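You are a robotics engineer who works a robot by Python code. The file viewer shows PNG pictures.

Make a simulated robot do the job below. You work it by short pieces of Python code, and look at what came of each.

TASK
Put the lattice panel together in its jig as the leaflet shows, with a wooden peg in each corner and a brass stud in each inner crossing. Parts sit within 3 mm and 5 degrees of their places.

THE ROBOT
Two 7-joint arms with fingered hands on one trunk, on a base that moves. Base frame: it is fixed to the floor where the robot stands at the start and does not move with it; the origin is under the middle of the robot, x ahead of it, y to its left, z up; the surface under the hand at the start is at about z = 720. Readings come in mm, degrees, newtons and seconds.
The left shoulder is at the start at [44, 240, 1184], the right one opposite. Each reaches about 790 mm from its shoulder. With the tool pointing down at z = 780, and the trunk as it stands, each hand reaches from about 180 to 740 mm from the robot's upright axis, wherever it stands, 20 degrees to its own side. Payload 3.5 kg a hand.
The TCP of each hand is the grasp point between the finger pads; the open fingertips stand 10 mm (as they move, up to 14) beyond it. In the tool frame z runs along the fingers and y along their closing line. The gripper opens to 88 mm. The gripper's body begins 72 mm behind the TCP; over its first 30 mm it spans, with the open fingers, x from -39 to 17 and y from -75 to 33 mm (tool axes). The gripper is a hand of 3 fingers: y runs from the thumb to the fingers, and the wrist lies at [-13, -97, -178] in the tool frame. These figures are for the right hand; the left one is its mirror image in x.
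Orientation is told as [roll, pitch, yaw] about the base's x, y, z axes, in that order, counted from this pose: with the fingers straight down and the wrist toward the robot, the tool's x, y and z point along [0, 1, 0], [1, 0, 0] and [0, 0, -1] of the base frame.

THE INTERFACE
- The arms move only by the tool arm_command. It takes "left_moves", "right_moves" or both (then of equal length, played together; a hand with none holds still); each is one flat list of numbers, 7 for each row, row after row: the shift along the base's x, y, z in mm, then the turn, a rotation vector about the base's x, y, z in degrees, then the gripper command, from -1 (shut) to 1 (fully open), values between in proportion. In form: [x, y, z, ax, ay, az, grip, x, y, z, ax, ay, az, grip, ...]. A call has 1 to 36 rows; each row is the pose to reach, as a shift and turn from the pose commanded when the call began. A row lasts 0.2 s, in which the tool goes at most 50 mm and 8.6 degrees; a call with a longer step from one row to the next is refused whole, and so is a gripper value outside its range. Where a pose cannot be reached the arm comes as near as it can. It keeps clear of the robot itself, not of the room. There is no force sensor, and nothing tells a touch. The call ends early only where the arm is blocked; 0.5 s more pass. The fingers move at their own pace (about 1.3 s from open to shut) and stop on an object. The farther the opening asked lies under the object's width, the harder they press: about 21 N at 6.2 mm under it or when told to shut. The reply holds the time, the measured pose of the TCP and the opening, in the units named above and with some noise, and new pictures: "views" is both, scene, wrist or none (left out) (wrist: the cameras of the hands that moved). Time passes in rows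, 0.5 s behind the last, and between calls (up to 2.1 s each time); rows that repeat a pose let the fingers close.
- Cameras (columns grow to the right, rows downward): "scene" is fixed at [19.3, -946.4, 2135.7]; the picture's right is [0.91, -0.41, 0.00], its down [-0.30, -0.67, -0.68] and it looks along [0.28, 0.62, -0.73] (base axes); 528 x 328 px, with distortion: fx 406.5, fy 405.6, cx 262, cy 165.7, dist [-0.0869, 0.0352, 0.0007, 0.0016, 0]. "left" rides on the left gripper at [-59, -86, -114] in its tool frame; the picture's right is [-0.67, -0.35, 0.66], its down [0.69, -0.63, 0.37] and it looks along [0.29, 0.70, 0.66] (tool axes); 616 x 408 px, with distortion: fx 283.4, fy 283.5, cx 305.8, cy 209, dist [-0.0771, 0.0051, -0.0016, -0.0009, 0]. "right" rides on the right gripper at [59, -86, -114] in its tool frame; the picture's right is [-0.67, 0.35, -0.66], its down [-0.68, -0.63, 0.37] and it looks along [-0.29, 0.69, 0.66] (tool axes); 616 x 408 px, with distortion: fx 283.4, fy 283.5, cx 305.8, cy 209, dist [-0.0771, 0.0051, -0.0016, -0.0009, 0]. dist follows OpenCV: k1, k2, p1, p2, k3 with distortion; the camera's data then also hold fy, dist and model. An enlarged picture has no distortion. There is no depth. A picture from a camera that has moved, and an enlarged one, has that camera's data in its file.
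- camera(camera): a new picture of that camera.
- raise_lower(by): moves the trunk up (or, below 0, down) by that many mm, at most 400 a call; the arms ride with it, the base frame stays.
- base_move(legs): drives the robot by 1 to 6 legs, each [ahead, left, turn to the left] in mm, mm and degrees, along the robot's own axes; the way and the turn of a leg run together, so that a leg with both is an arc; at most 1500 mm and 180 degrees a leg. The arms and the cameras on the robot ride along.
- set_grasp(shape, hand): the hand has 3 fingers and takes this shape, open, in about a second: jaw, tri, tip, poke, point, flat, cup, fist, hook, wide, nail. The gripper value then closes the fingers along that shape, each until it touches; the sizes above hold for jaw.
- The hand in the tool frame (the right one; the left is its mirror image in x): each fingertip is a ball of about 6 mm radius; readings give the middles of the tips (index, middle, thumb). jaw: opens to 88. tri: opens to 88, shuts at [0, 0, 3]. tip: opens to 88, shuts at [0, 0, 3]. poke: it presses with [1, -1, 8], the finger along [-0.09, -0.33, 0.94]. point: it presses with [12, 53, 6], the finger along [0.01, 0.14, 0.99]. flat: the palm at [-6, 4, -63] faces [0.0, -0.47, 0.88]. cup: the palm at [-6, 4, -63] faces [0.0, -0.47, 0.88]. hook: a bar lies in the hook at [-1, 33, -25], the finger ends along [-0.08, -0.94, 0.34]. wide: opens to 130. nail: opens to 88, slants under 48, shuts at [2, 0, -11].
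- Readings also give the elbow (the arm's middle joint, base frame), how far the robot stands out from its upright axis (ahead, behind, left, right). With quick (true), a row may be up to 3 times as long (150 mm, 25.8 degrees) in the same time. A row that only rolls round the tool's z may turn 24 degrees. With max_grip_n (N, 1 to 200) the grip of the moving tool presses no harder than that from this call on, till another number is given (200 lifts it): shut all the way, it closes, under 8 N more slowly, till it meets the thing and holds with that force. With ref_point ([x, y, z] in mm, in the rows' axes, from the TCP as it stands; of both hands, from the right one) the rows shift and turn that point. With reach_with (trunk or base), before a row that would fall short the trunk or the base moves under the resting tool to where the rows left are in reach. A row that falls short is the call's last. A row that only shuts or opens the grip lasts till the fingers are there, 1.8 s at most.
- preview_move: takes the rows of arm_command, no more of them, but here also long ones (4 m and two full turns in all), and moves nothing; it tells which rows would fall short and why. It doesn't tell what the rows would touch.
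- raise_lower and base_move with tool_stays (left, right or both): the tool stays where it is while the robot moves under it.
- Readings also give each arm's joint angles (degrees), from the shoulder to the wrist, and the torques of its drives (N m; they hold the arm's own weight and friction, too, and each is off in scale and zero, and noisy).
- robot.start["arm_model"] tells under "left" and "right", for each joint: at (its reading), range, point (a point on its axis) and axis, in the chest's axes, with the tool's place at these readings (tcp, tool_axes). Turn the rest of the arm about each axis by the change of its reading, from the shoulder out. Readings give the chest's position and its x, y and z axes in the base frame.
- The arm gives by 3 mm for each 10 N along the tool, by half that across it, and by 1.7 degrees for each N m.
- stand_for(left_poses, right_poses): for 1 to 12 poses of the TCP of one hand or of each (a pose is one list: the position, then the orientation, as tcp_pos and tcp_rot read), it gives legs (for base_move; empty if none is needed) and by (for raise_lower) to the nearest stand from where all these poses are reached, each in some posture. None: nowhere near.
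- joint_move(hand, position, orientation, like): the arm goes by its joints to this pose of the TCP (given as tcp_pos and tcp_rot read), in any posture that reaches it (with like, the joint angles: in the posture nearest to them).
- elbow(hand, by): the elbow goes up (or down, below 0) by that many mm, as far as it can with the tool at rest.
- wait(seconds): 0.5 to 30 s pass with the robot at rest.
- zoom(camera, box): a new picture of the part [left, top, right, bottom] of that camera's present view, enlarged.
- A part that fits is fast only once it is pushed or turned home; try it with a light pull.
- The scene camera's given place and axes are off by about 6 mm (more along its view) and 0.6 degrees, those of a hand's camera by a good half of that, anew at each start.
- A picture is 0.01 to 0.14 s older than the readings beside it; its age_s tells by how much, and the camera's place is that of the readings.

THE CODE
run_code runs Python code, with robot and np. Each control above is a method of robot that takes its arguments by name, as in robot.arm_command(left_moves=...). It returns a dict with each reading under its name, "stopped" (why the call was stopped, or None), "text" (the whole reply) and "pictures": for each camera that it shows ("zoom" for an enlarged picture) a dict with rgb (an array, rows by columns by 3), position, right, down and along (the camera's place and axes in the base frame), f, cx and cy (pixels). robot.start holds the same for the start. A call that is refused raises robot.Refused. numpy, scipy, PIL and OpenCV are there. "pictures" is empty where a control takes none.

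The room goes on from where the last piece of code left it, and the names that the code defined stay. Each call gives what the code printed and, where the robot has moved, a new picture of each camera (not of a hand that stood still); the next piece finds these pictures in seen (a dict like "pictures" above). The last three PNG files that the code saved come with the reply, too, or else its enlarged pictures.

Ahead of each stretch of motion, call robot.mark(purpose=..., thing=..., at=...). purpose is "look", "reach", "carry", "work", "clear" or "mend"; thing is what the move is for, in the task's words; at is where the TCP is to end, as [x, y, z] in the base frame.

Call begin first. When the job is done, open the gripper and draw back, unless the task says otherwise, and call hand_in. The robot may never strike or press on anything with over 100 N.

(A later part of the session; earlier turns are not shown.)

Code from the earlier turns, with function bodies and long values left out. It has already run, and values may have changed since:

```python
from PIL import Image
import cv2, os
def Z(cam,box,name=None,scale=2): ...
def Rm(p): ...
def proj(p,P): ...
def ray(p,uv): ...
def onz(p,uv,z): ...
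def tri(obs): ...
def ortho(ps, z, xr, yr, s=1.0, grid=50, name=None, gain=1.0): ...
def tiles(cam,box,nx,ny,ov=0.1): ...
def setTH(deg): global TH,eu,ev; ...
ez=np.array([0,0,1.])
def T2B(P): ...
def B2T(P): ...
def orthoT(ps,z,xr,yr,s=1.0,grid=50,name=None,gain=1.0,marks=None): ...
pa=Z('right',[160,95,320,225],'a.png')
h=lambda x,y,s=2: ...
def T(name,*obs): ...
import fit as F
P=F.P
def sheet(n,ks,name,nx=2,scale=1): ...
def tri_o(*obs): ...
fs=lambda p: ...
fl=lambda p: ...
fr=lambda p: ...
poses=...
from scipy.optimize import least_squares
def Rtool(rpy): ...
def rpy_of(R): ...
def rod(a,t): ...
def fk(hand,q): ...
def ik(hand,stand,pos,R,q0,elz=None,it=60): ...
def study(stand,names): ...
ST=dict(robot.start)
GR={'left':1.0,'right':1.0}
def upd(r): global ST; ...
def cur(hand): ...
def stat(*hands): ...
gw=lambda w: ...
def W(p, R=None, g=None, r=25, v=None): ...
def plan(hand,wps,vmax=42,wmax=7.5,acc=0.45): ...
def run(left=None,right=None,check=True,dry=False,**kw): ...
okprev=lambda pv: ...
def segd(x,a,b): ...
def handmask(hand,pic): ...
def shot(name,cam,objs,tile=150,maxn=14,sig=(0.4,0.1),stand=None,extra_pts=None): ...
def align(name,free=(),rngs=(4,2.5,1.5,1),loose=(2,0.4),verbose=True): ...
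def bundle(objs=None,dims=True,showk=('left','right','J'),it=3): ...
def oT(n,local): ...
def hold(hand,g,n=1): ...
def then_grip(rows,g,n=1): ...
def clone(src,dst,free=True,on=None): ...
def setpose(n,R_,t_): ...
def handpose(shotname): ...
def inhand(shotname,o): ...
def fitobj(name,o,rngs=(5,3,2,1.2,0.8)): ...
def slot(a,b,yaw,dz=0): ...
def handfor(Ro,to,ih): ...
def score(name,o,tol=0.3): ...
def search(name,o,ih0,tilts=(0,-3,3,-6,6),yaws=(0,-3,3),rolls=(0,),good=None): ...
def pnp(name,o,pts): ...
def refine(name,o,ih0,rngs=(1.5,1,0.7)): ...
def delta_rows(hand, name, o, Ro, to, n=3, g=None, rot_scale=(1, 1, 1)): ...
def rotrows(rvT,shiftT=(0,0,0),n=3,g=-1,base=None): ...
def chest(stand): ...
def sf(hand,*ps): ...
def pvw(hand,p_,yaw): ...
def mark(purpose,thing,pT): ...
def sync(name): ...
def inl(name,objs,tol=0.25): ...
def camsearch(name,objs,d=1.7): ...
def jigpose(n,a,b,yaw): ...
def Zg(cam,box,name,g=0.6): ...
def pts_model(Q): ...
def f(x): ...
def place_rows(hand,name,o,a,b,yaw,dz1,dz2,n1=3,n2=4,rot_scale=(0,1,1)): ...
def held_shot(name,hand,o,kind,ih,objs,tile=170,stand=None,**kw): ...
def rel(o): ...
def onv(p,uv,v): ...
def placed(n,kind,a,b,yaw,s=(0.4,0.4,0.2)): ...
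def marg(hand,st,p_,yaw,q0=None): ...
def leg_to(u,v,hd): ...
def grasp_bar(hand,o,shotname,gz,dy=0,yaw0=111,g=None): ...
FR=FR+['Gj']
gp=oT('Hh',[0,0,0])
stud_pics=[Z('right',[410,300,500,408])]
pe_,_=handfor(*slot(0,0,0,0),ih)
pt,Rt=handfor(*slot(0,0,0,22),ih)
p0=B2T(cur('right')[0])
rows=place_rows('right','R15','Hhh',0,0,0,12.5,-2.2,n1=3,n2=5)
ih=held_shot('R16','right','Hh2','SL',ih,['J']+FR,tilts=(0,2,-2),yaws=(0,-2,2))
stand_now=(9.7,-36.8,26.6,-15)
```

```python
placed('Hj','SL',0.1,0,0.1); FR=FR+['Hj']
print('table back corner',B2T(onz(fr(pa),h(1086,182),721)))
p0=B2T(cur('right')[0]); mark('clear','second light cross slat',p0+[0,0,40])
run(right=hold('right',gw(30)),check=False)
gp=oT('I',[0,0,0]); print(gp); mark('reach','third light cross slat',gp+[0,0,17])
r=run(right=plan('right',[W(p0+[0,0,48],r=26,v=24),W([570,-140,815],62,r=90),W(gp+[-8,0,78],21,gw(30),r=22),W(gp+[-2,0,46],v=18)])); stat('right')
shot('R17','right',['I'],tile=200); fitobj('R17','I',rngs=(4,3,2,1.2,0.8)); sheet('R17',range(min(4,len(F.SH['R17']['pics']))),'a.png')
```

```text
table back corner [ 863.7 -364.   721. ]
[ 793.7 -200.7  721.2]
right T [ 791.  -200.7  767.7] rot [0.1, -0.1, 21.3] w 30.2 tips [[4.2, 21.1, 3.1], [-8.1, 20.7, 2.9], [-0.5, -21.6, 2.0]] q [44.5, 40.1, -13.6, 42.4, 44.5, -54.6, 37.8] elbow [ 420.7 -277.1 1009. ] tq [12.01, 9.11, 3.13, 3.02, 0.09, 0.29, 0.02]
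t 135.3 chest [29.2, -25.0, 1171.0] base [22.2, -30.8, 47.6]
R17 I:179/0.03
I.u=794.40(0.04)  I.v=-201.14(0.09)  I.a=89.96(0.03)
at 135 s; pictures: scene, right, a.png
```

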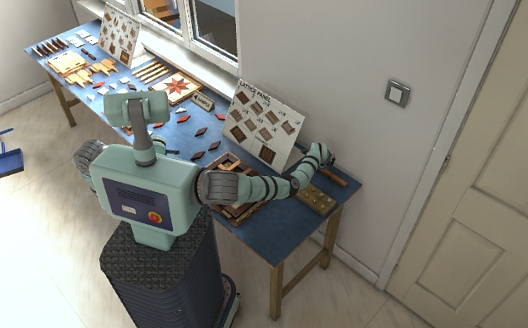

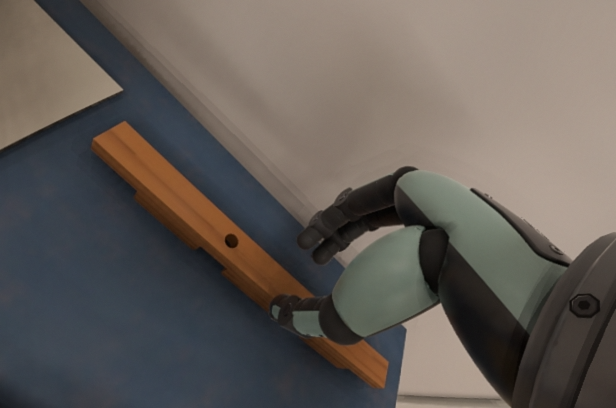

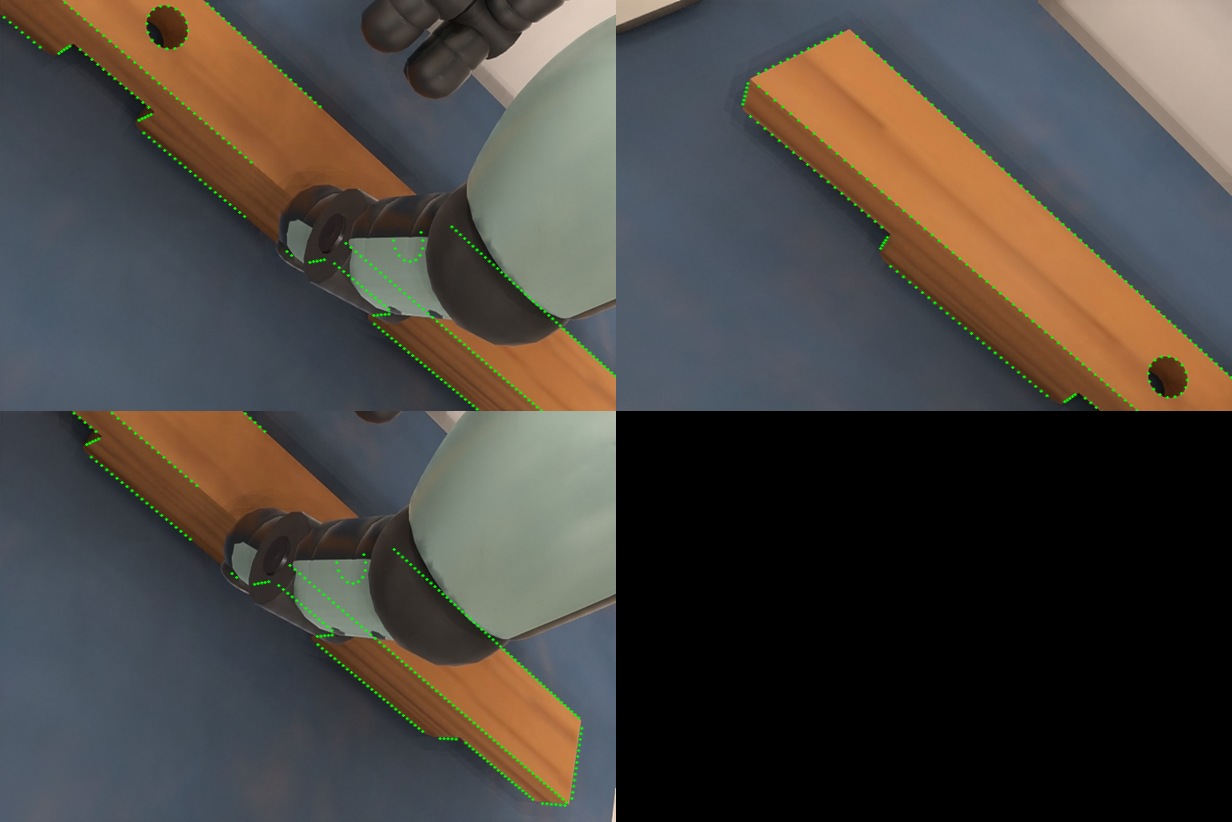

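```python
ih=grasp_bar('right','I','R17',17,dy=0,yaw0=-69)
assert 8<ST['right_gripper_width']<20 and abs(ih[1][2]-17)<2.5
pe_,_=handfor(*slot(0,-70,180,0),ih); mark('carry','third light cross slat',pe_)
pt,Rt=handfor(*slot(0,-70,180,22),ih); p0=B2T(cur('right')[0]); print(rpy_of(Rt))
rows=plan('right',[W(p0+[-3,-3,70],r=30,v=20),W([635,-205,815],43,r=80),W(pt+[0,0,28],Rt,r=24),W(pt,v=14)])
r=run(right=rows); stat('right')
ih=held_shot('R18','right','Ih','SL',ih,['J']+FR,tilts=(0,2,-2),yaws=(0,-2,2,-4,4))
```

```text
[ 794.4 -201.1  738.2]
right T [ 795.2 -202.1  738.4] rot [0.3, 0.1, 20.8] w 13.4 tips [[4.4, 11.1, 3.7], [-9.4, 12.5, 2.9], [-0.2, -14.0, 2.4]] q [49.3, 36.8, -15.1, 28.0, 43.6, -44.5, 30.4] elbow [ 426.7 -251.9 1015.4] tq [12.41, 8.37, 2.35, 2.72, 0.07, 0.41, 0.06]
t 137.9 chest [29.2, -24.9, 1171.0] base [22.2, -30.8, 47.6]
[(153.0, (0, 0, 0)), (153.0, (0, 0, -1.5)), (153.0, (0, 0, 1.5))]
R17g Ig:160/0.03
Ig.u=794.98(0.72)  Ig.v=-201.03(0.73)  Ig.a=88.38(0.17)  Ig.z=-0.25(0.67)  Ig.rx=1.98(0.31)  Ig.ry=-0.03(0.18)  R17g.tx=0.00(0.60)  R17g.ty=0.00(0.60)  R17g.tz=-0.00(0.60)  R17g.rx=0.00(0.15)  R17g.ry=0.00(0.15)  R17g.rz=0.00(0.15)
in hand [ 1.  -0.2 17.4] [2.  0.1 1.6]
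[  0.2  -1.9 112.5]
right T [432.  -18.2 772.8] rot [0.2, -2.0, 112.5] w 13.1 tips [[6.1, 12.0, 2.8], [-9.2, 11.5, 4.1], [1.1, -14.0, 1.2]] q [15.8, 46.3, -30.0, 112.1, 80.5, -67.3, -10.8] elbow [ 317.5 -376.2  956.2] tq [6.52, 5.45, 4.55, 2.94, 0.39, 0.44, 0.09]
t 142.8 chest [28.6, -24.1, 1170.8] base [22.2, -30.8, 47.6]
cam [(652, (0, 0, 0)), (468, (1.7, 0, 0)), (448, (-1.7, 0, 0)), (383, (0, -1.7, 0)), (378, (0, 0, 1.7))]
[(163.0, (0, 0, 0)), (163.0, (0, 0, -2)), (163.0, (0, 2, 0)), (163.0, (0, 2, -2)), (156.0, (0, -2, 0)), (134.0, (0, -2, 2))]
R18 J:257/0.14 Aj:170/0.08 Bj:38/0.17 Cj:172/0.04 Dj:63/0.11 Ej:107/0.11 Fj:74/0.18 Gj:111/0.07 Hj:94/0.06 Ih:168/0.03
Ih.u=430.66(0.09)  Ih.v=-19.66(0.12)  Ih.a=-178.29(0.07)  Ih.z=22.33(0.15)  Ih.rx=-0.16(0.25)  Ih.ry=-0.79(0.09)  R18.tx=0.21(0.09)  R18.ty=-0.23(0.08)  R18.tz=0.27(0.04)  R18.rx=-0.06(0.02)  R18.ry=0.03(0.02)  R18.rz=0.00(0.02)
in hand [ 1.5 -2.3 17.2] [-0.1  0.9 -1.7]
Ih in jig: a -0.30 b -71.45 dz 22.33 | roll -0.16 tilt -0.79 yaw -178.39
at 143 s; pictures: scene, right, a.png
```

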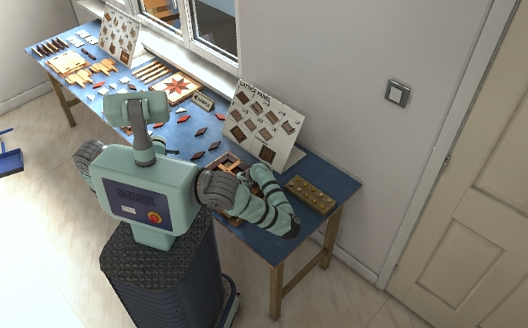

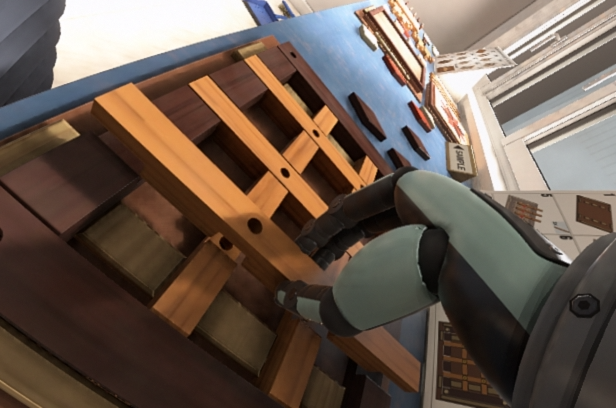

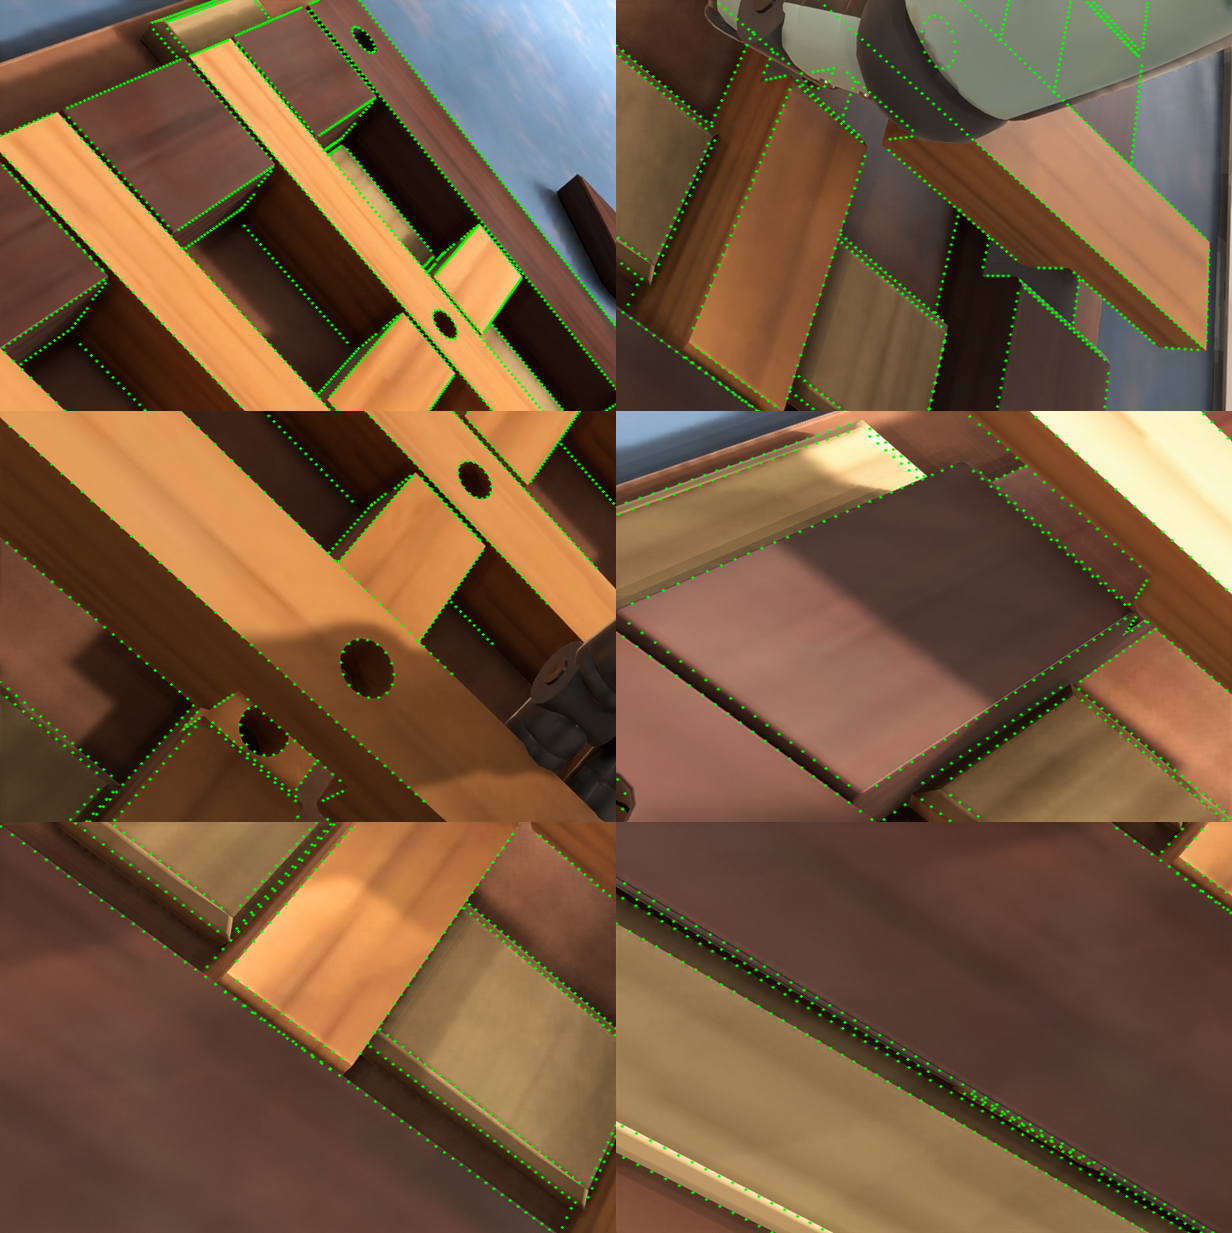

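```python
rows=place_rows('right','R18','Ih',0,-70,180,12.5,-2.2,n1=3,n2=5); print(rows[-1])
r=run(right=rows); stat('right')
ih=held_shot('R19','right','Ih2','SL',ih,['J']+FR,tilts=(0,2,-2),yaws=(0,-2,2))
```

```text
[ -0.4   1.4 -24.5   0.3  -0.7  -1.6  -1. ]
right T [433.4 -17.5 750. ] rot [-0.4, -2.1, 111.3] w 13.0 tips [[6.1, 12.0, 2.8], [-9.2, 11.5, 4.1], [1.1, -15.7, 2.4]] q [14.5, 44.0, -30.9, 109.3, 76.7, -64.6, -12.7] elbow [ 309.1 -374.8  947.5] tq [5.34, 5.55, 4.08, 2.49, 0.35, 0.28, 0.04]
t 144.6 chest [28.5, -24.1, 1170.8] base [22.2, -30.8, 47.6]
cam [(600, (0, 0, 0)), (427, (0, 1.7, 0)), (414, (1.7, 0, 0)), (394, (-1.7, 0, 0)), (353, (0, -1.7, 0))]
[(129.0, (0, 0, 0)), (129.0, (0, 2, -2)), (129.0, (0, -2, 0)), (128.0, (0, 2, 0)), (124.0, (0, 0, -2)), (121.0, (0, -2, 2))]
R19 J:225/0.19 Aj:165/0.07 Bj:45/0.20 Cj:166/0.05 Dj:37/0.06 Ej:110/0.08 Fj:60/0.08 Gj:112/0.06 Hj:96/0.05 Ih2:134/0.03
Ih2.u=430.91(0.10)  Ih2.v=-17.80(0.15)  Ih2.a=-179.58(0.07)  Ih2.z=0.64(0.16)  Ih2.rx=-0.30(0.27)  Ih2.ry=-0.22(0.10)  R19.tx=1.65(0.08)  R19.ty=0.05(0.07)  R19.tz=-0.03(0.04)  R19.rx=-0.05(0.02)  R19.ry=-0.09(0.02)  R19.rz=0.05(0.02)
in hand [ 3.6 -1.2 17. ] [-0.1 -0.1  0.1]
Ih2 in jig: a -0.05 b -69.59 dz 0.64 | roll -0.30 tilt -0.22 yaw -179.68
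at 145 s; pictures: scene, right, a.png
```

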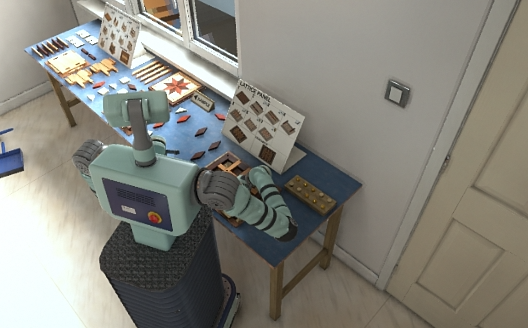

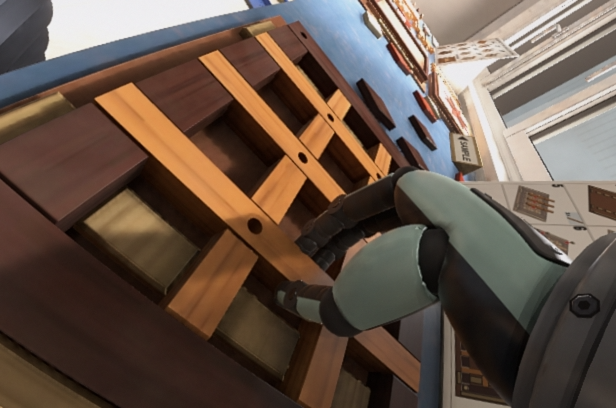

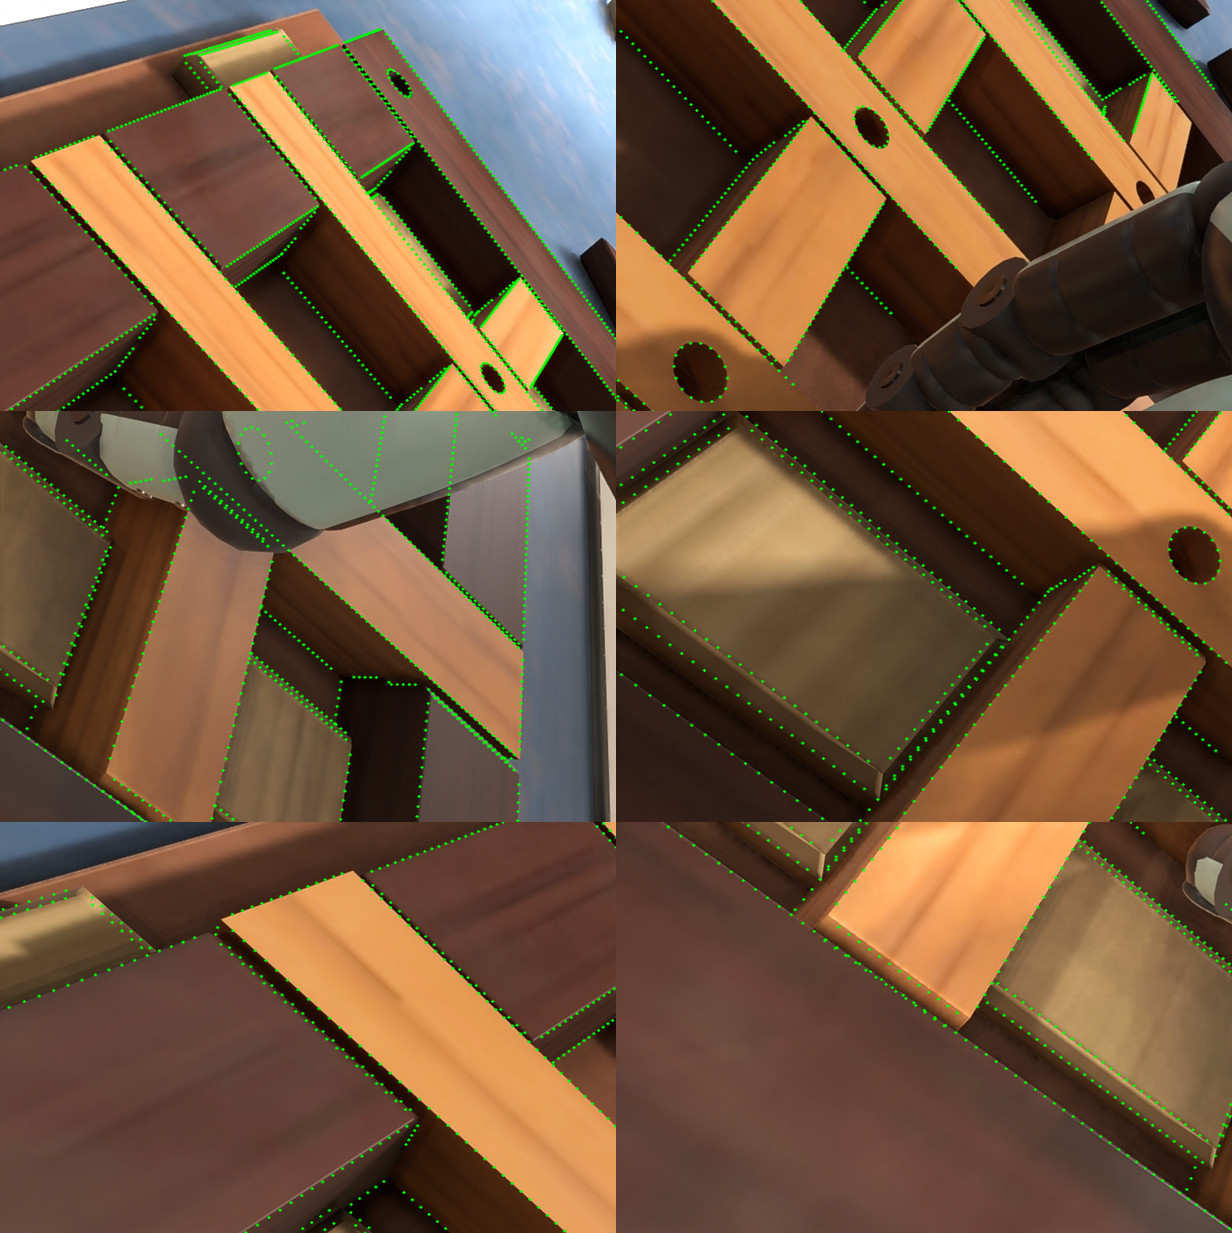

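```python
placed('Ij','SL',0,-70,0.1); FR=FR+['Ij']
ANG=np.arange(48)*2*np.pi/48
def rev(prof,pos,axis):
    axis=axis/np.linalg.norm(axis); e1=np.cross(axis,[0,1,0.]); e1/=np.linalg.norm(e1); e2=np.cross(axis,e1)
    prof=np.array(prof,float); ring=np.cos(ANG)[:,None]*e1+np.sin(ANG)[:,None]*e2
    return (pos+prof[:,1,None,None]*axis+prof[:,0,None,None]*ring[None]).reshape(-1,3)
def hull_samples(pic,X,step=3):
    q=proj(pic,X); hl=cv2.convexHull(q.astype(np.float32))[:,0,:].astype(float); c=hl.mean(0)
    seg=np.roll(hl,-1,0)-hl; L=np.linalg.norm(seg,axis=1); cum=np.r_[0,np.cumsum(L)]; s=np.arange(0,cum[-1],step); i=np.searchsorted(cum,s,'right')-1
    pts=hl[i]+seg[i]*((s-cum[i])/L[i])[:,None]; n=seg[i][:,::-1]*[1,-1]/L[i][:,None]; n*=np.sign(((pts-c)*n).sum(1))[:,None]
    return pts,n
def edge_search(pic,pts,n,R,thr=0.015):
    from scipy.ndimage import gaussian_filter1d
    ss=np.arange(-R-3,R+3.01,0.5); t=n[:,::-1]*[1,-1]; prof=0; im=F.lin(pic)
    for a in (-2,-1,0,1,2):
        q=pts[:,None]+ss[None,:,None]*n[:,None]+a*t[:,None]; prof=prof+cv2.remap(im,q[...,0].astype(np.float32),q[...,1].astype(np.float32),cv2.INTER_LINEAR,borderMode=cv2.BORDER_REPLICATE)/5
    g=np.linalg.norm(gaussian_filter1d(prof,1.5,axis=1,order=1),axis=2)*2/1.732
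    pk=np.zeros_like(g,bool); pk[:,1:-1]=(g[:,1:-1]>g[:,:-2])&(g[:,1:-1]>=g[:,2:])&(g[:,1:-1]>thr)
    w=np.where(pk&(np.abs(ss)<=R),g*np.exp(-1.5*(ss/R)**2),0); j=w.argmax(1); hh,ww=pic['rgb'].shape[:2]
    ok=(w.max(1)>0)&(pts[:,0]>R+3)&(pts[:,0]<ww-R-4)&(pts[:,1]>R+3)&(pts[:,1]<hh-R-4)
    return (pts+ss[j][:,None]*n),ok
def sup_res(pic,X,m,n): return (proj(pic,X)@n.T).max(0)-(m*n).sum(1)
def best_pic(name,X):
    b=None
    for p in F.fixed(name):
        q=proj(p,X[None])[0]; hh,ww=p['rgb'].shape[:2]; mg=min(q[0],ww-q[0],q[1],hh-q[1])/p['f']*np.linalg.norm(X-p['position'])
        if mg>13 and (b is None or p['f']>b['f']): b=p
    return b
KIND={(-1,2):'peg',(-1,1):'peg',(1,-1):'peg',(1,-2):'peg',(-1,0):'stud',(-1,-1):'stud',(-1,-2):'stud',(1,2):'stud',(1,1):'stud',(1,0):'stud'}
def kpos(k,d=(0,0,0),sa=22.5,sb=45):
    R_,t_=F.opose(P,'K'); return R_@(np.array([k[0]*sa,k[1]*sb,P['Kh']])+d)+t_
def headprof(kind,D):
    if kind=='peg': return [(D['r'],0),(D['r'],D['h']-1),(D['r']-1,D['h'])]
    return [(D['r0'],0),(D['r1'],D['h1']),(D['r2'],D['h2']),(D['r3'],D['h3']),(0.3,D['h4'])]
DIM=dict(r=9.5,h=12,r0=9,r1=9.5,h1=3,r2=9,h2=7.5,r3=6,h3=12,h4=16,sa=22.5,sb=45)
F.SH['R14']['pics'].append(stud_pics[0]); F.SH['R14']['objs']=['K','Hh']; align('R14',rngs=(2.5,1.5,1))
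views=[(k,best_pic(n,kpos(k,(0,0,6))),n) for n in ('R0','R1','L0') for k in KIND]+[(k,F.fixed('R14')[-1],'R14') for k in [(-1,-1),(-1,-2)]]
views=[v for v in views if v[1] is not None]; print(len(views))
dk=list(DIM); off={k:np.zeros(2) for k in KIND}
for R_mm in (2.5,1.5,1.0,0.7):
    obs=[]
    for k,pic,n in views:
        X=rev(headprof(KIND[k],DIM),kpos(k,np.r_[off[k],0],DIM['sa'],DIM['sb']),ez); pts,nn=hull_samples(pic,X); ppm=pic['f']/np.linalg.norm(X[0]-pic['position'])
        m,ok=edge_search(pic,pts,nn,max(2,R_mm*ppm)); obs.append((k,pic,m[ok],nn[ok],ppm))
    def f(x):
        D=dict(zip(dk,x)); o=dict(zip(KIND,x[len(dk):].reshape(-1,2)))
        return np.concatenate([sup_res(pic,rev(headprof(KIND[k],D),kpos(k,np.r_[o[k],0],D['sa'],D['sb']),ez),m,nn)/ppm for k,pic,m,nn,ppm in obs]+[x[len(dk):]*0.5,(x[:len(dk)]-np.array([DIM[k] for k in dk]))*0.1])
    s=least_squares(f,np.r_[[DIM[k] for k in dk],np.concatenate(list(off.values()))],loss='soft_l1',f_scale=0.2,max_nfev=8)
    DIM=dict(zip(dk,s.x)); off=dict(zip(KIND,s.x[len(dk):].reshape(-1,2)))
print({k:round(v,2) for k,v in DIM.items()}); print({k:v.round(1).tolist() for k,v in off.items()})
def draw_hull(pic,Xs,name=None,g=0.8,pts3=()):
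    im=cv2.resize(pic['rgb'],None,fx=2,fy=2,interpolation=cv2.INTER_CUBIC); im=(255*(im/255.)**g).astype(np.uint8)
    for X in Xs:
        for q in hull_samples(pic,X,4)[0]*2+0.5: cv2.circle(im,(int(q[0]*16),int(q[1]*16)),16,(0,255,0),-1,cv2.LINE_AA,4)
    for X in pts3:
        for q in proj(pic,np.atleast_2d(X))*2+0.5: cv2.circle(im,(int(q[0]*16),int(q[1]*16)),16,(0,255,255),-1,cv2.LINE_AA,4)
    if name: Image.fromarray(im).save(name)
    return im
allX=[rev(headprof(KIND[k],DIM),kpos(k,np.r_[off[k],0],DIM['sa'],DIM['sb']),ez) for k in KIND]
draw_hull(F.fixed('R14')[-1],allX,'a.png'); draw_hull(best_pic('R1',kpos((-1,1))),allX,'b.png');
```

```text
R14 K:58/0.06 Hh:196/0.03
32
{'r': np.float64(9.37), 'h': np.float64(13.41), 'r0': np.float64(9.33), 'r1': np.float64(9.32), 'h1': np.float64(5.46), 'r2': np.float64(9.13), 'h2': np.float64(7.25), 'r3': np.float64(8.35), 'h3': np.float64(8.88), 'h4': np.float64(16.21), 'sa': np.float64(22.46), 'sb': np.float64(45.02)}
{(-1, 2): [-0.5, 0.0], (-1, 1): [-0.5, 0.1], (1, -1): [-0.2, 0.2], (1, -2): [-0.1, 0.2], (-1, 0): [-0.1, -0.1], (-1, -1): [0.1, -0.2], (-1, -2): [0.2, -0.3], (1, 2): [-0.1, -0.1], (1, 1): [-0.0, -0.0], (1, 0): [0.1, 0.0]}
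at 145 s; pictures: a.png, b.png
```

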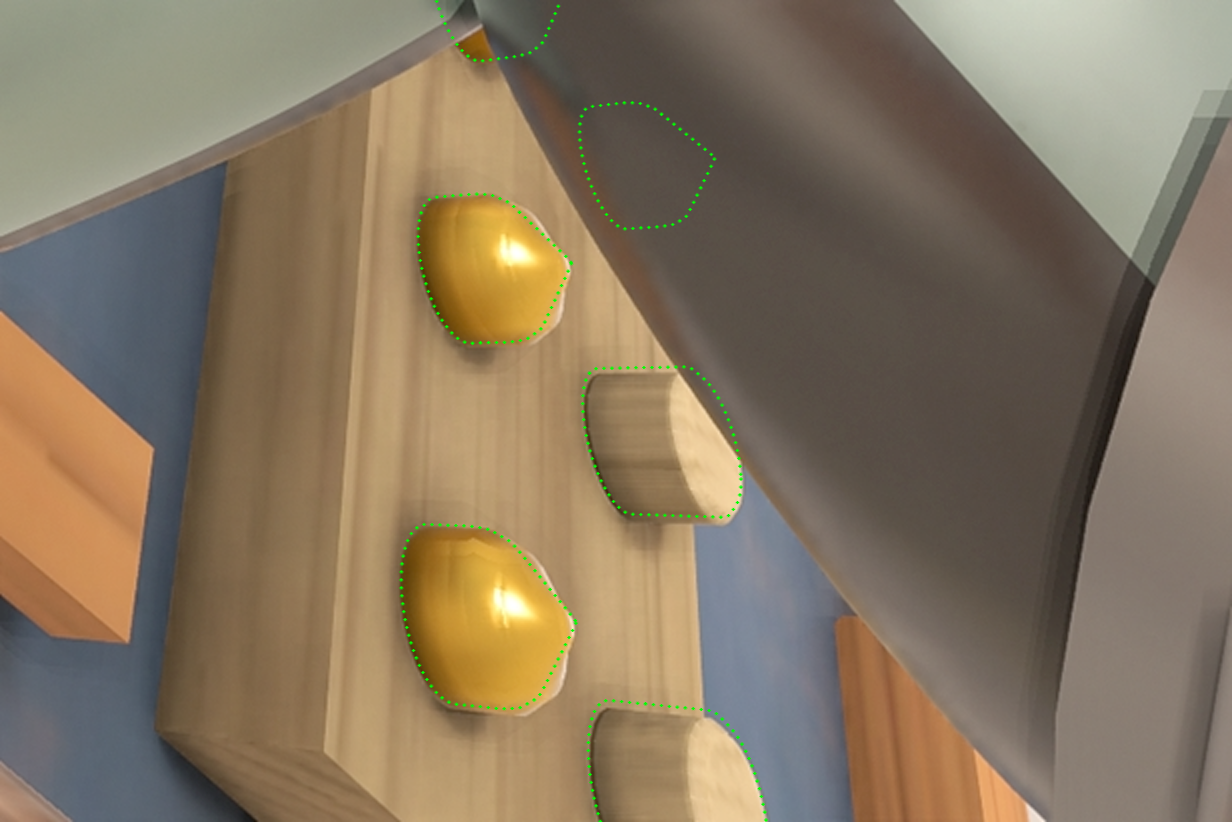

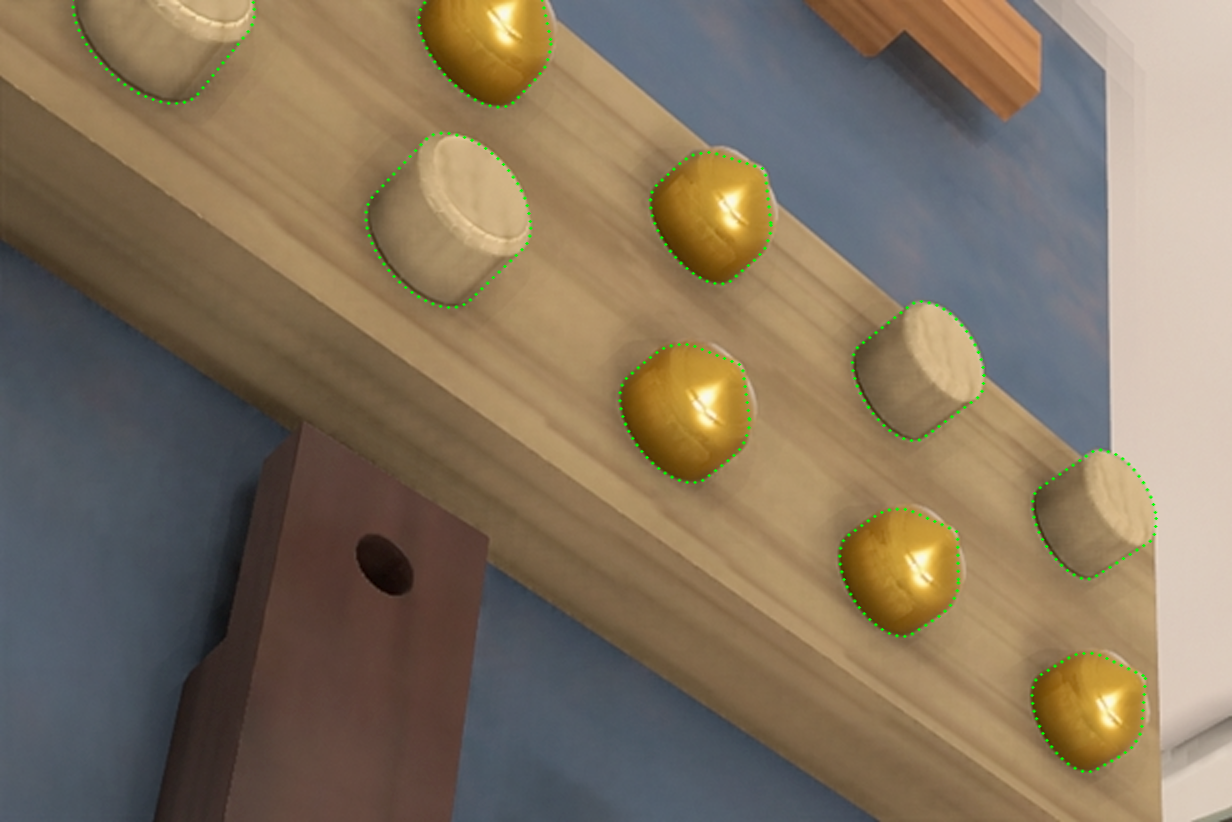

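```python
Ju,Jv=P['J.u'],P['J.v']
tg={'FL':(105,140),'NL':(-105,140),'FR':(105,-140),'NR':(-105,-140),'sNR':(-35,-70),'sNM':(-35,0),'sNL':(-35,70),'sFR':(35,-70),'sFL':(35,70)}
yaws=(21,45,66,90,111,130)
for dz in (-15,50):
    st=stand_now[:3]+(dz,); print(st)
    for k,(a,b) in tg.items(): print('  ',k,[(marg('right',st,[Ju+a,Jv+b,764],y)[0],marg('right',st,[Ju+a,Jv+b,800],y)[0]) for y in yaws])
    for k in [(-1,2),(1,-2),(-1,-2),(1,2)]: print('  ',k,[marg('right',st,B2T(kpos(k,(0,0,10))),y)[0] for y in yaws])
for y in (66,90,111):
    print(y,pvw('right',[Ju-105,Jv-140,764],y)[:150],'|',pvw('right',[Ju-105,Jv-140,795],y)[:150])
```

```text
(9.7, -36.8, 26.6, -15)
   FL [(22, 22), (30, 32), (35, 37), (38, 40), (32, 38), (16, 25)]
   NL [(8, 5), (19, 17), (27, 27), (34, 36), (38, 40), (39, 41)]
   FR [(32, 27), (32, 27), (36, 31), (43, 38), (51, 46), (55, 51)]
   NR [(8, 1), (5, -99), (5, -99), (8, 2), (12, 6), (17, 11)]
   sNR [(21, 16), (17, 12), (17, 12), (21, 15), (26, 20), (32, 26)]
   sNM [(22, 19), (27, 21), (25, 20), (27, 22), (32, 27), (38, 33)]
   sNL [(17, 15), (28, 27), (36, 31), (37, 32), (42, 37), (48, 43)]
   sFR [(29, 24), (26, 21), (27, 22), (32, 27), (38, 33), (46, 40)]
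   sFL [(22, 20), (33, 33), (40, 40), (45, 43), (47, 49), (47, 50)]
   (-1, 2) [46, 48, 54, 54, 43, 31]
   (1, -2) [58, 50, 39, 22, -7, -99]
   (-1, -2) [50, 56, 53, 40, 26, 11]
   (1, 2) [50, 58, 52, 40, 25, 4]
(9.7, -36.8, 26.6, 50)
   FL [(0, 17), (18, 27), (20, 31), (12, 24), (-99, 8), (-99, -99)]
   NL [(10, 9), (19, 19), (26, 27), (31, 33), (33, 35), (33, 35)]
   FR [(38, 40), (46, 43), (52, 46), (55, 54), (48, 55), (38, 46)]
   NR [(23, 16), (21, 14), (21, 14), (24, 17), (28, 21), (33, 26)]
   sNR [(30, 29), (33, 27), (34, 27), (37, 30), (42, 36), (49, 42)]
   sNM [(24, 24), (34, 34), (40, 35), (44, 37), (48, 43), (48, 49)]
   sNL [(19, 19), (28, 29), (34, 36), (39, 41), (41, 43), (41, 44)]
   sFR [(32, 32), (40, 36), (44, 37), (49, 42), (53, 49), (53, 57)]
   sFL [(22, 23), (30, 32), (36, 38), (39, 42), (40, 43), (33, 41)]
   (-1, 2) [43, 50, 45, 33, 16, -99]
   (1, -2) [38, 29, 13, -99, -99, -99]
   (-1, -2) [51, 44, 33, 14, -99, -99]
   (1, 2) [41, 38, 29, 10, -99, -99]
66 every row is in reach | every row is in reach
90 every row is in reach | every row is in reach
111 every row is in reach | every row is in reach
at 145 s; pictures: scene
```

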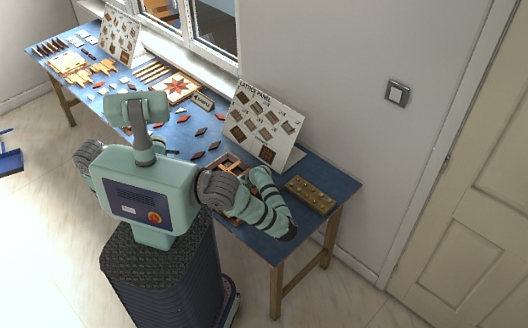

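```python
DIM.update(r=9.3,h=13.2,r0=9.3,r1=9.3,h1=7.5,r2=8.3,h2=10.5,r3=5.5,h3=13.2,h4=16.1)
def tcp_for(Xbase,yaw,ihp):  # TCP (table axes) that puts base point Xbase at tool point ihp
    return B2T(Xbase-Rtool([0,0,yaw])@np.array(ihp,float))
p0=B2T(cur('right')[0]); mark('clear','third light cross slat',p0+[0,0,40])
run(right=hold('right',gw(30)),check=False)
k=(-1,2); gp=tcp_for(kpos(k),66,(-2,-0.5,11)); mark('reach','first wooden peg',gp)
r=run(right=plan('right',[W(p0+[0,0,44],r=25,v=22),W(gp+[-5,4,48],66,gw(31),r=18),W(gp+[0,0,28],v=15)])); stat('right')
shot('R20','right',['K','Bj','Fj','J'],tile=170); align('R20'); camsearch('R20',['K','Bj','Fj'],d=1.2); F.show({},F.keys('R20'))
def zoom_at(name,X,half=22,cam='right'):
    full=F.SH[name]['full']; C,R_=F.campose(P,name); fu=dict(full,position=C,right=R_[0],down=R_[1],along=R_[2]); q=proj(fu,X[None])[0]
    hw=half*full['f']/((X-C)@R_[2]); hw=max(hw,34); box=[q[0]-1.5*hw,q[1]-hw,q[0]+1.5*hw,q[1]+hw]
    box=[int(np.clip(round(b),0,m)) for b,m in zip(box,(616,408,616,408))]
    p=robot.zoom(camera=cam,box=box)['pictures']['zoom']; F.SH[name]['pics'].append(p); return F.fixed(name)[-1]
pz=zoom_at('R20',kpos(k,(0,0,6)),28); draw_hull(pz,[rev(headprof(KIND[j],DIM),kpos(j),ez) for j in KIND],'a.png');
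```

```text
right T [ 611.  -147.5  780.5] rot [-0.5, 0.0, 65.6] w 27.8 tips [[4.8, 22.3, 3.7], [-10.3, 21.1, 4.1], [0.2, -21.9, 2.4]] q [14.6, 51.5, -13.8, 95.3, 68.7, -61.7, 15.0] elbow [ 326.2 -401.1  978.2] tq [6.72, 8.46, 4.92, 2.61, 0.11, 0.34, 0.02]
t 148.9 chest [28.9, -24.3, 1170.3] base [22.2, -30.8, 47.6]
R20 K:77/0.08 Bj:136/0.20 Fj:63/0.09 J:146/0.11
cam [(165, (0, 1.2, 0)), (163, (0, 0, 1.2)), (162, (0, 0, 0)), (147, (0, 0, -1.2)), (117, (1.2, 0, 0))]
R20.tx=0.04(0.00)  R20.ty=-0.01(0.00)  R20.tz=-0.57(0.00)  R20.rx=-0.01(0.00)  R20.ry=0.02(0.00)  R20.rz=0.04(0.00)
at 149 s; pictures: scene, right, a.png
```

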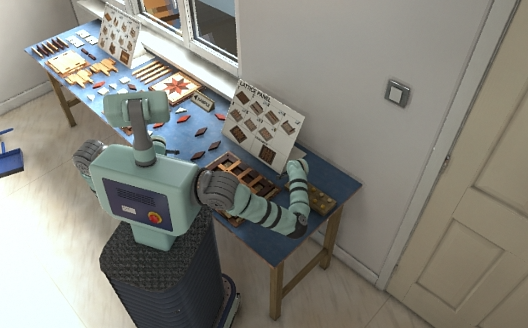

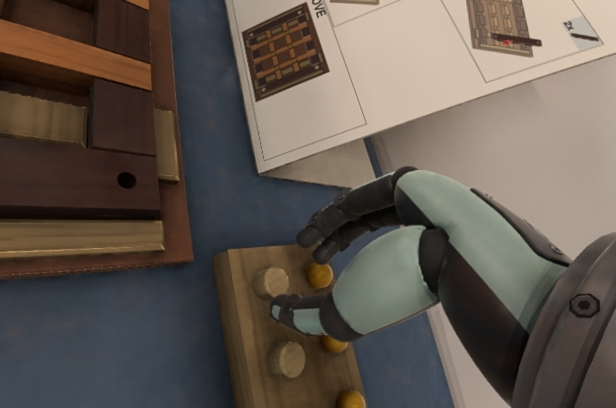

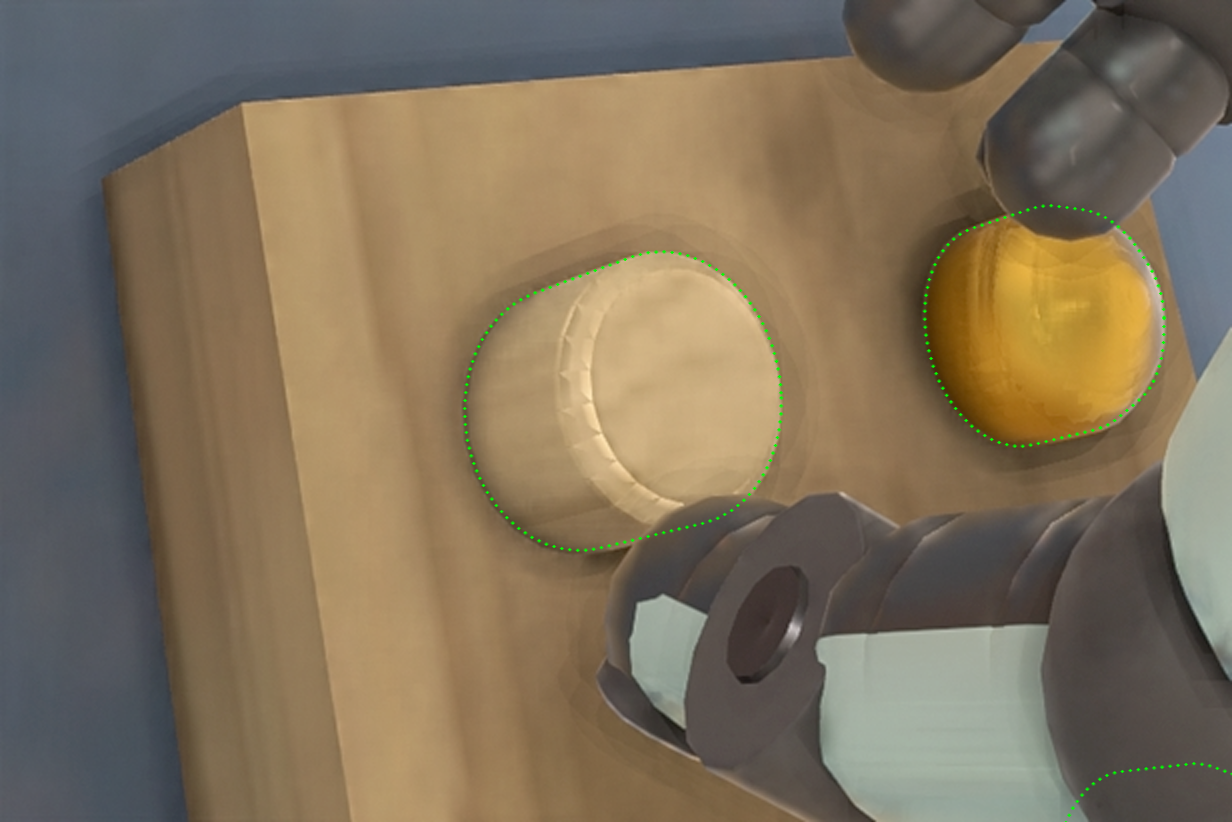

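```python
Zg('right',[40,20,190,120],'b.png',0.7)
sync('R20'); gp=tcp_for(kpos(k),66,(-2,-0.5,11)); print(gp,B2T(cur('right')[0]))
rows=plan('right',[W(gp+[0,0,14],66,r=6),W(gp,v=8)])
r=run(right=then_grip(rows,-1)); stat('right')
shot('R21','right',['K','Bj','Fj'],tile=170); align('R21'); camsearch('R21',['K','Bj','Fj'],d=1.2); F.show({},F.keys('R21'))
pz=zoom_at('R21',kpos(k,(0,0,4)),22); draw_hull(pz,[rev(headprof(KIND[k],DIM),kpos(k),ez)],'a.png')
p_,R_=handpose('R21'); print('base in hand',R_.T@(kpos(k)-p_))
```

```text
[ 612.5 -145.9  754.1] [ 610.7 -147.7  780.9]
right T [ 609.7 -145.6  755.8] rot [0.1, 0.1, 66.0] w 6.8 tips [[5.8, -1.8, 0.0], [-12.3, 14.3, 5.3], [-1.4, -8.4, 1.0]] q [14.9, 48.2, -14.6, 90.5, 68.0, -58.9, 9.9] elbow [ 320.1 -392.2  968.7] tq [10.52, 11.12, 7.73, 0.84, -2.14, 1.44, -0.31]
t 151.5 chest [26.7, -26.4, 1173.4] base [22.1, -30.9, 47.6]
R21 K:64/0.03 Bj:104/0.20 Fj:67/0.09
cam [(148, (0, 0, 1.2)), (147, (0, 0, 0)), (142, (0, 0, -1.2)), (133, (1.2, 0, 0)), (96, (0, 1.2, 0))]
R21.tx=1.60(0.00)  R21.ty=2.49(0.00)  R21.tz=0.60(0.00)  R21.rx=-0.18(0.00)  R21.ry=0.17(0.00)  R21.rz=-0.01(0.00)
base in hand [-0.6  2.1 12.6]
at 151 s; pictures: scene, right, b.png, a.png
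```

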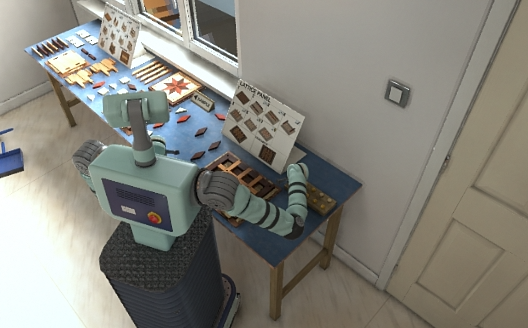

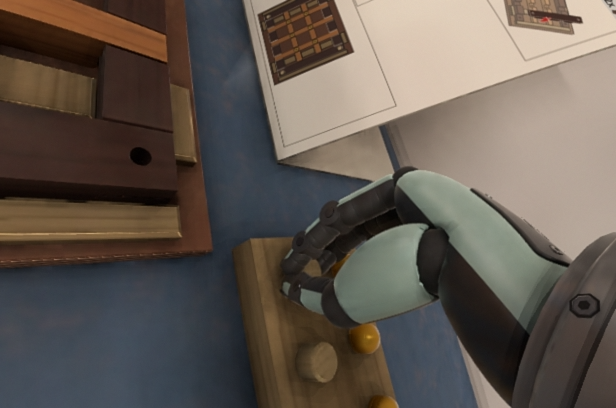

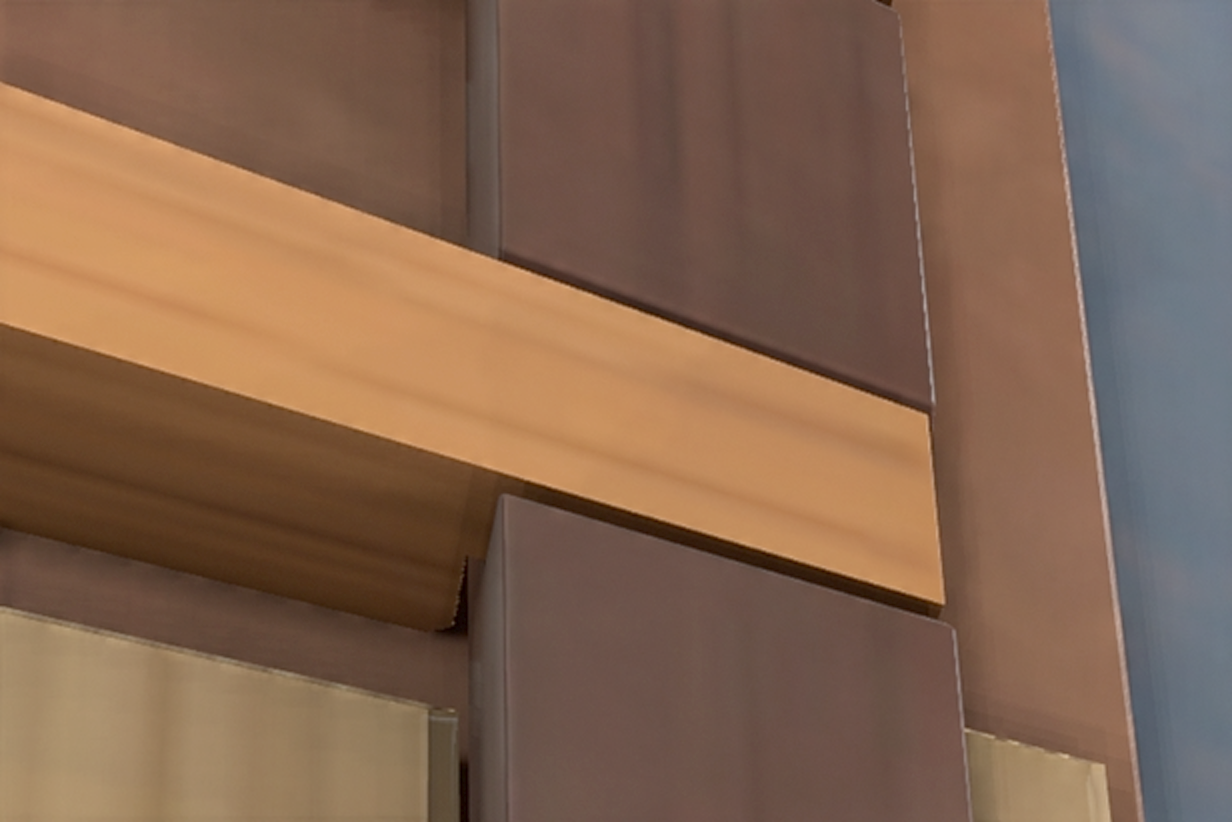

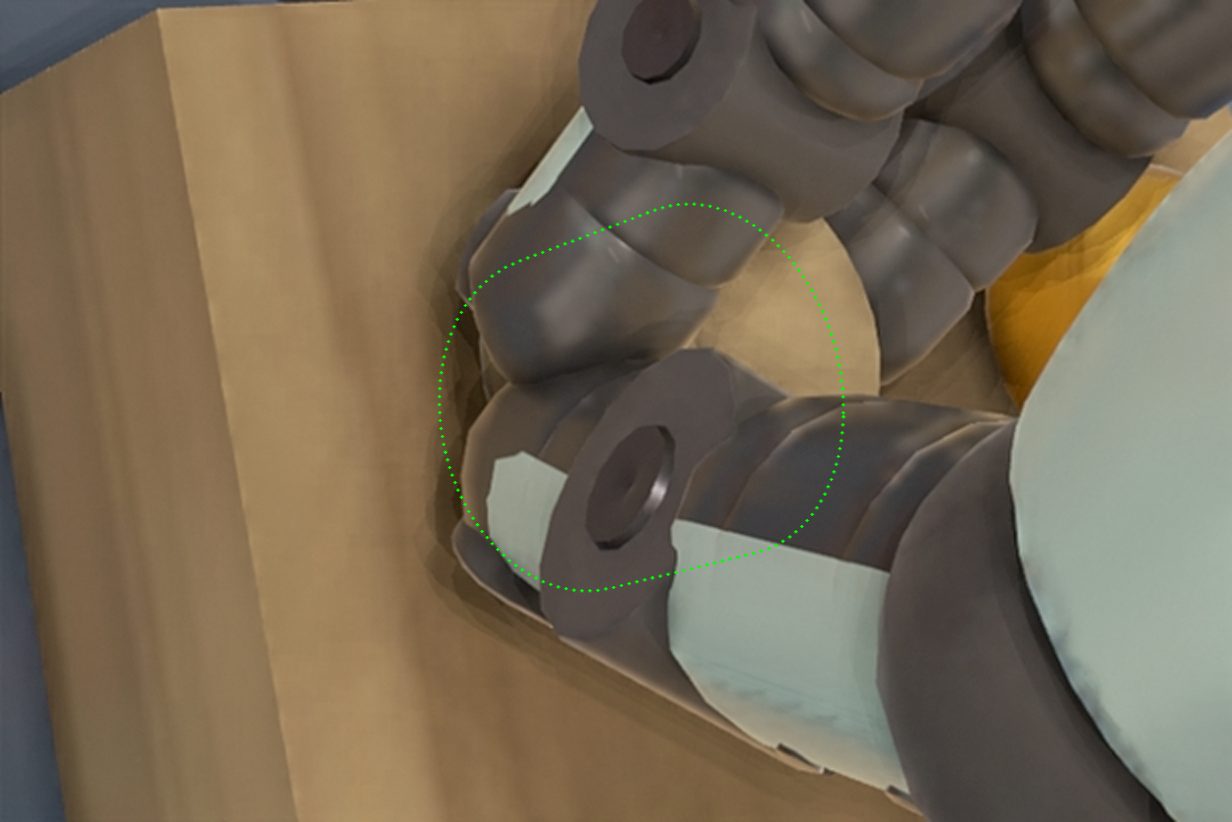

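```python
mark('mend','first wooden peg',gp+[0,0,26])
run(right=hold('right',gw(30)),check=False); stat('right')
r=run(right=plan('right',[W(gp+[0,0,26],66,v=12)]))
r=upd(robot.set_grasp(shape='tri',hand='right')); GR['right']=1.0; stat('right')
run(right=hold('right',gw(30)),check=False); stat('right')
shot('R22','right',['K','Bj','Fj','J'],tile=170); align('R22'); camsearch('R22',['K','Bj','Fj'],d=1.2); F.show({},F.keys('R22'))
pz=zoom_at('R22',kpos(k,(0,0,6)),32); draw_hull(pz,[rev(headprof(KIND[j],DIM),kpos(j),ez) for j in KIND],'a.png');
```

```text
right T [ 612.8 -145.5  755. ] rot [-0.1, 0.0, 66.1] w 31.1 tips [[4.7, 21.2, 4.0], [-9.4, 21.0, 3.0], [0.1, -22.6, 1.5]] q [15.0, 48.2, -14.5, 90.2, 67.9, -58.6, 9.7] elbow [ 321.  -389.   965.8] tq [7.38, 7.75, 4.44, 2.28, 0.2, 0.38, -0.01]
t 153.0 chest [28.4, -24.5, 1170.7] base [22.3, -30.8, 47.6]
right T [ 612.2 -144.6  780.4] rot [-0.1, 0.1, 66.1] w 79.9 tips [[9.0, 47.9, 2.4], [-6.1, 48.7, 4.4], [-1.0, -49.2, 1.2]] q [15.1, 50.7, -13.6, 94.0, 69.7, -61.9, 13.4] elbow [ 322.7 -398.3  980.1] tq [7.15, 8.01, 4.65, 2.25, 0.18, 0.37, 0.02]
t 155.0 chest [28.7, -24.4, 1170.7] base [22.2, -30.8, 47.6]
right T [ 612.2 -144.6  780.3] rot [-0.1, 0.1, 66.1] w 28.4 tips [[7.2, 20.8, 4.1], [-7.2, 20.9, 3.8], [0.3, -20.5, 1.5]] q [15.1, 50.7, -13.6, 94.0, 69.7, -61.9, 13.4] elbow [ 322.7 -398.3  980.1] tq [7.07, 8.25, 4.85, 2.4, 0.22, 0.37, 0.04]
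t 156.9 chest [28.7, -24.4, 1170.7] base [22.2, -30.8, 47.6]
R22 K:73/0.08 Bj:138/0.19 Fj:63/0.08 J:144/0.08
cam [(168, (0, 0, 0)), (168, (0, 1.2, 0)), (163, (0, 0, 1.2)), (155, (0, 0, -1.2)), (110, (0, -1.2, 0))]
R22.tx=-0.11(0.00)  R22.ty=-0.52(0.00)  R22.tz=0.30(0.00)  R22.rx=0.10(0.00)  R22.ry=0.00(0.00)  R22.rz=-0.02(0.00)
at 157 s; pictures: scene, right, a.png
```

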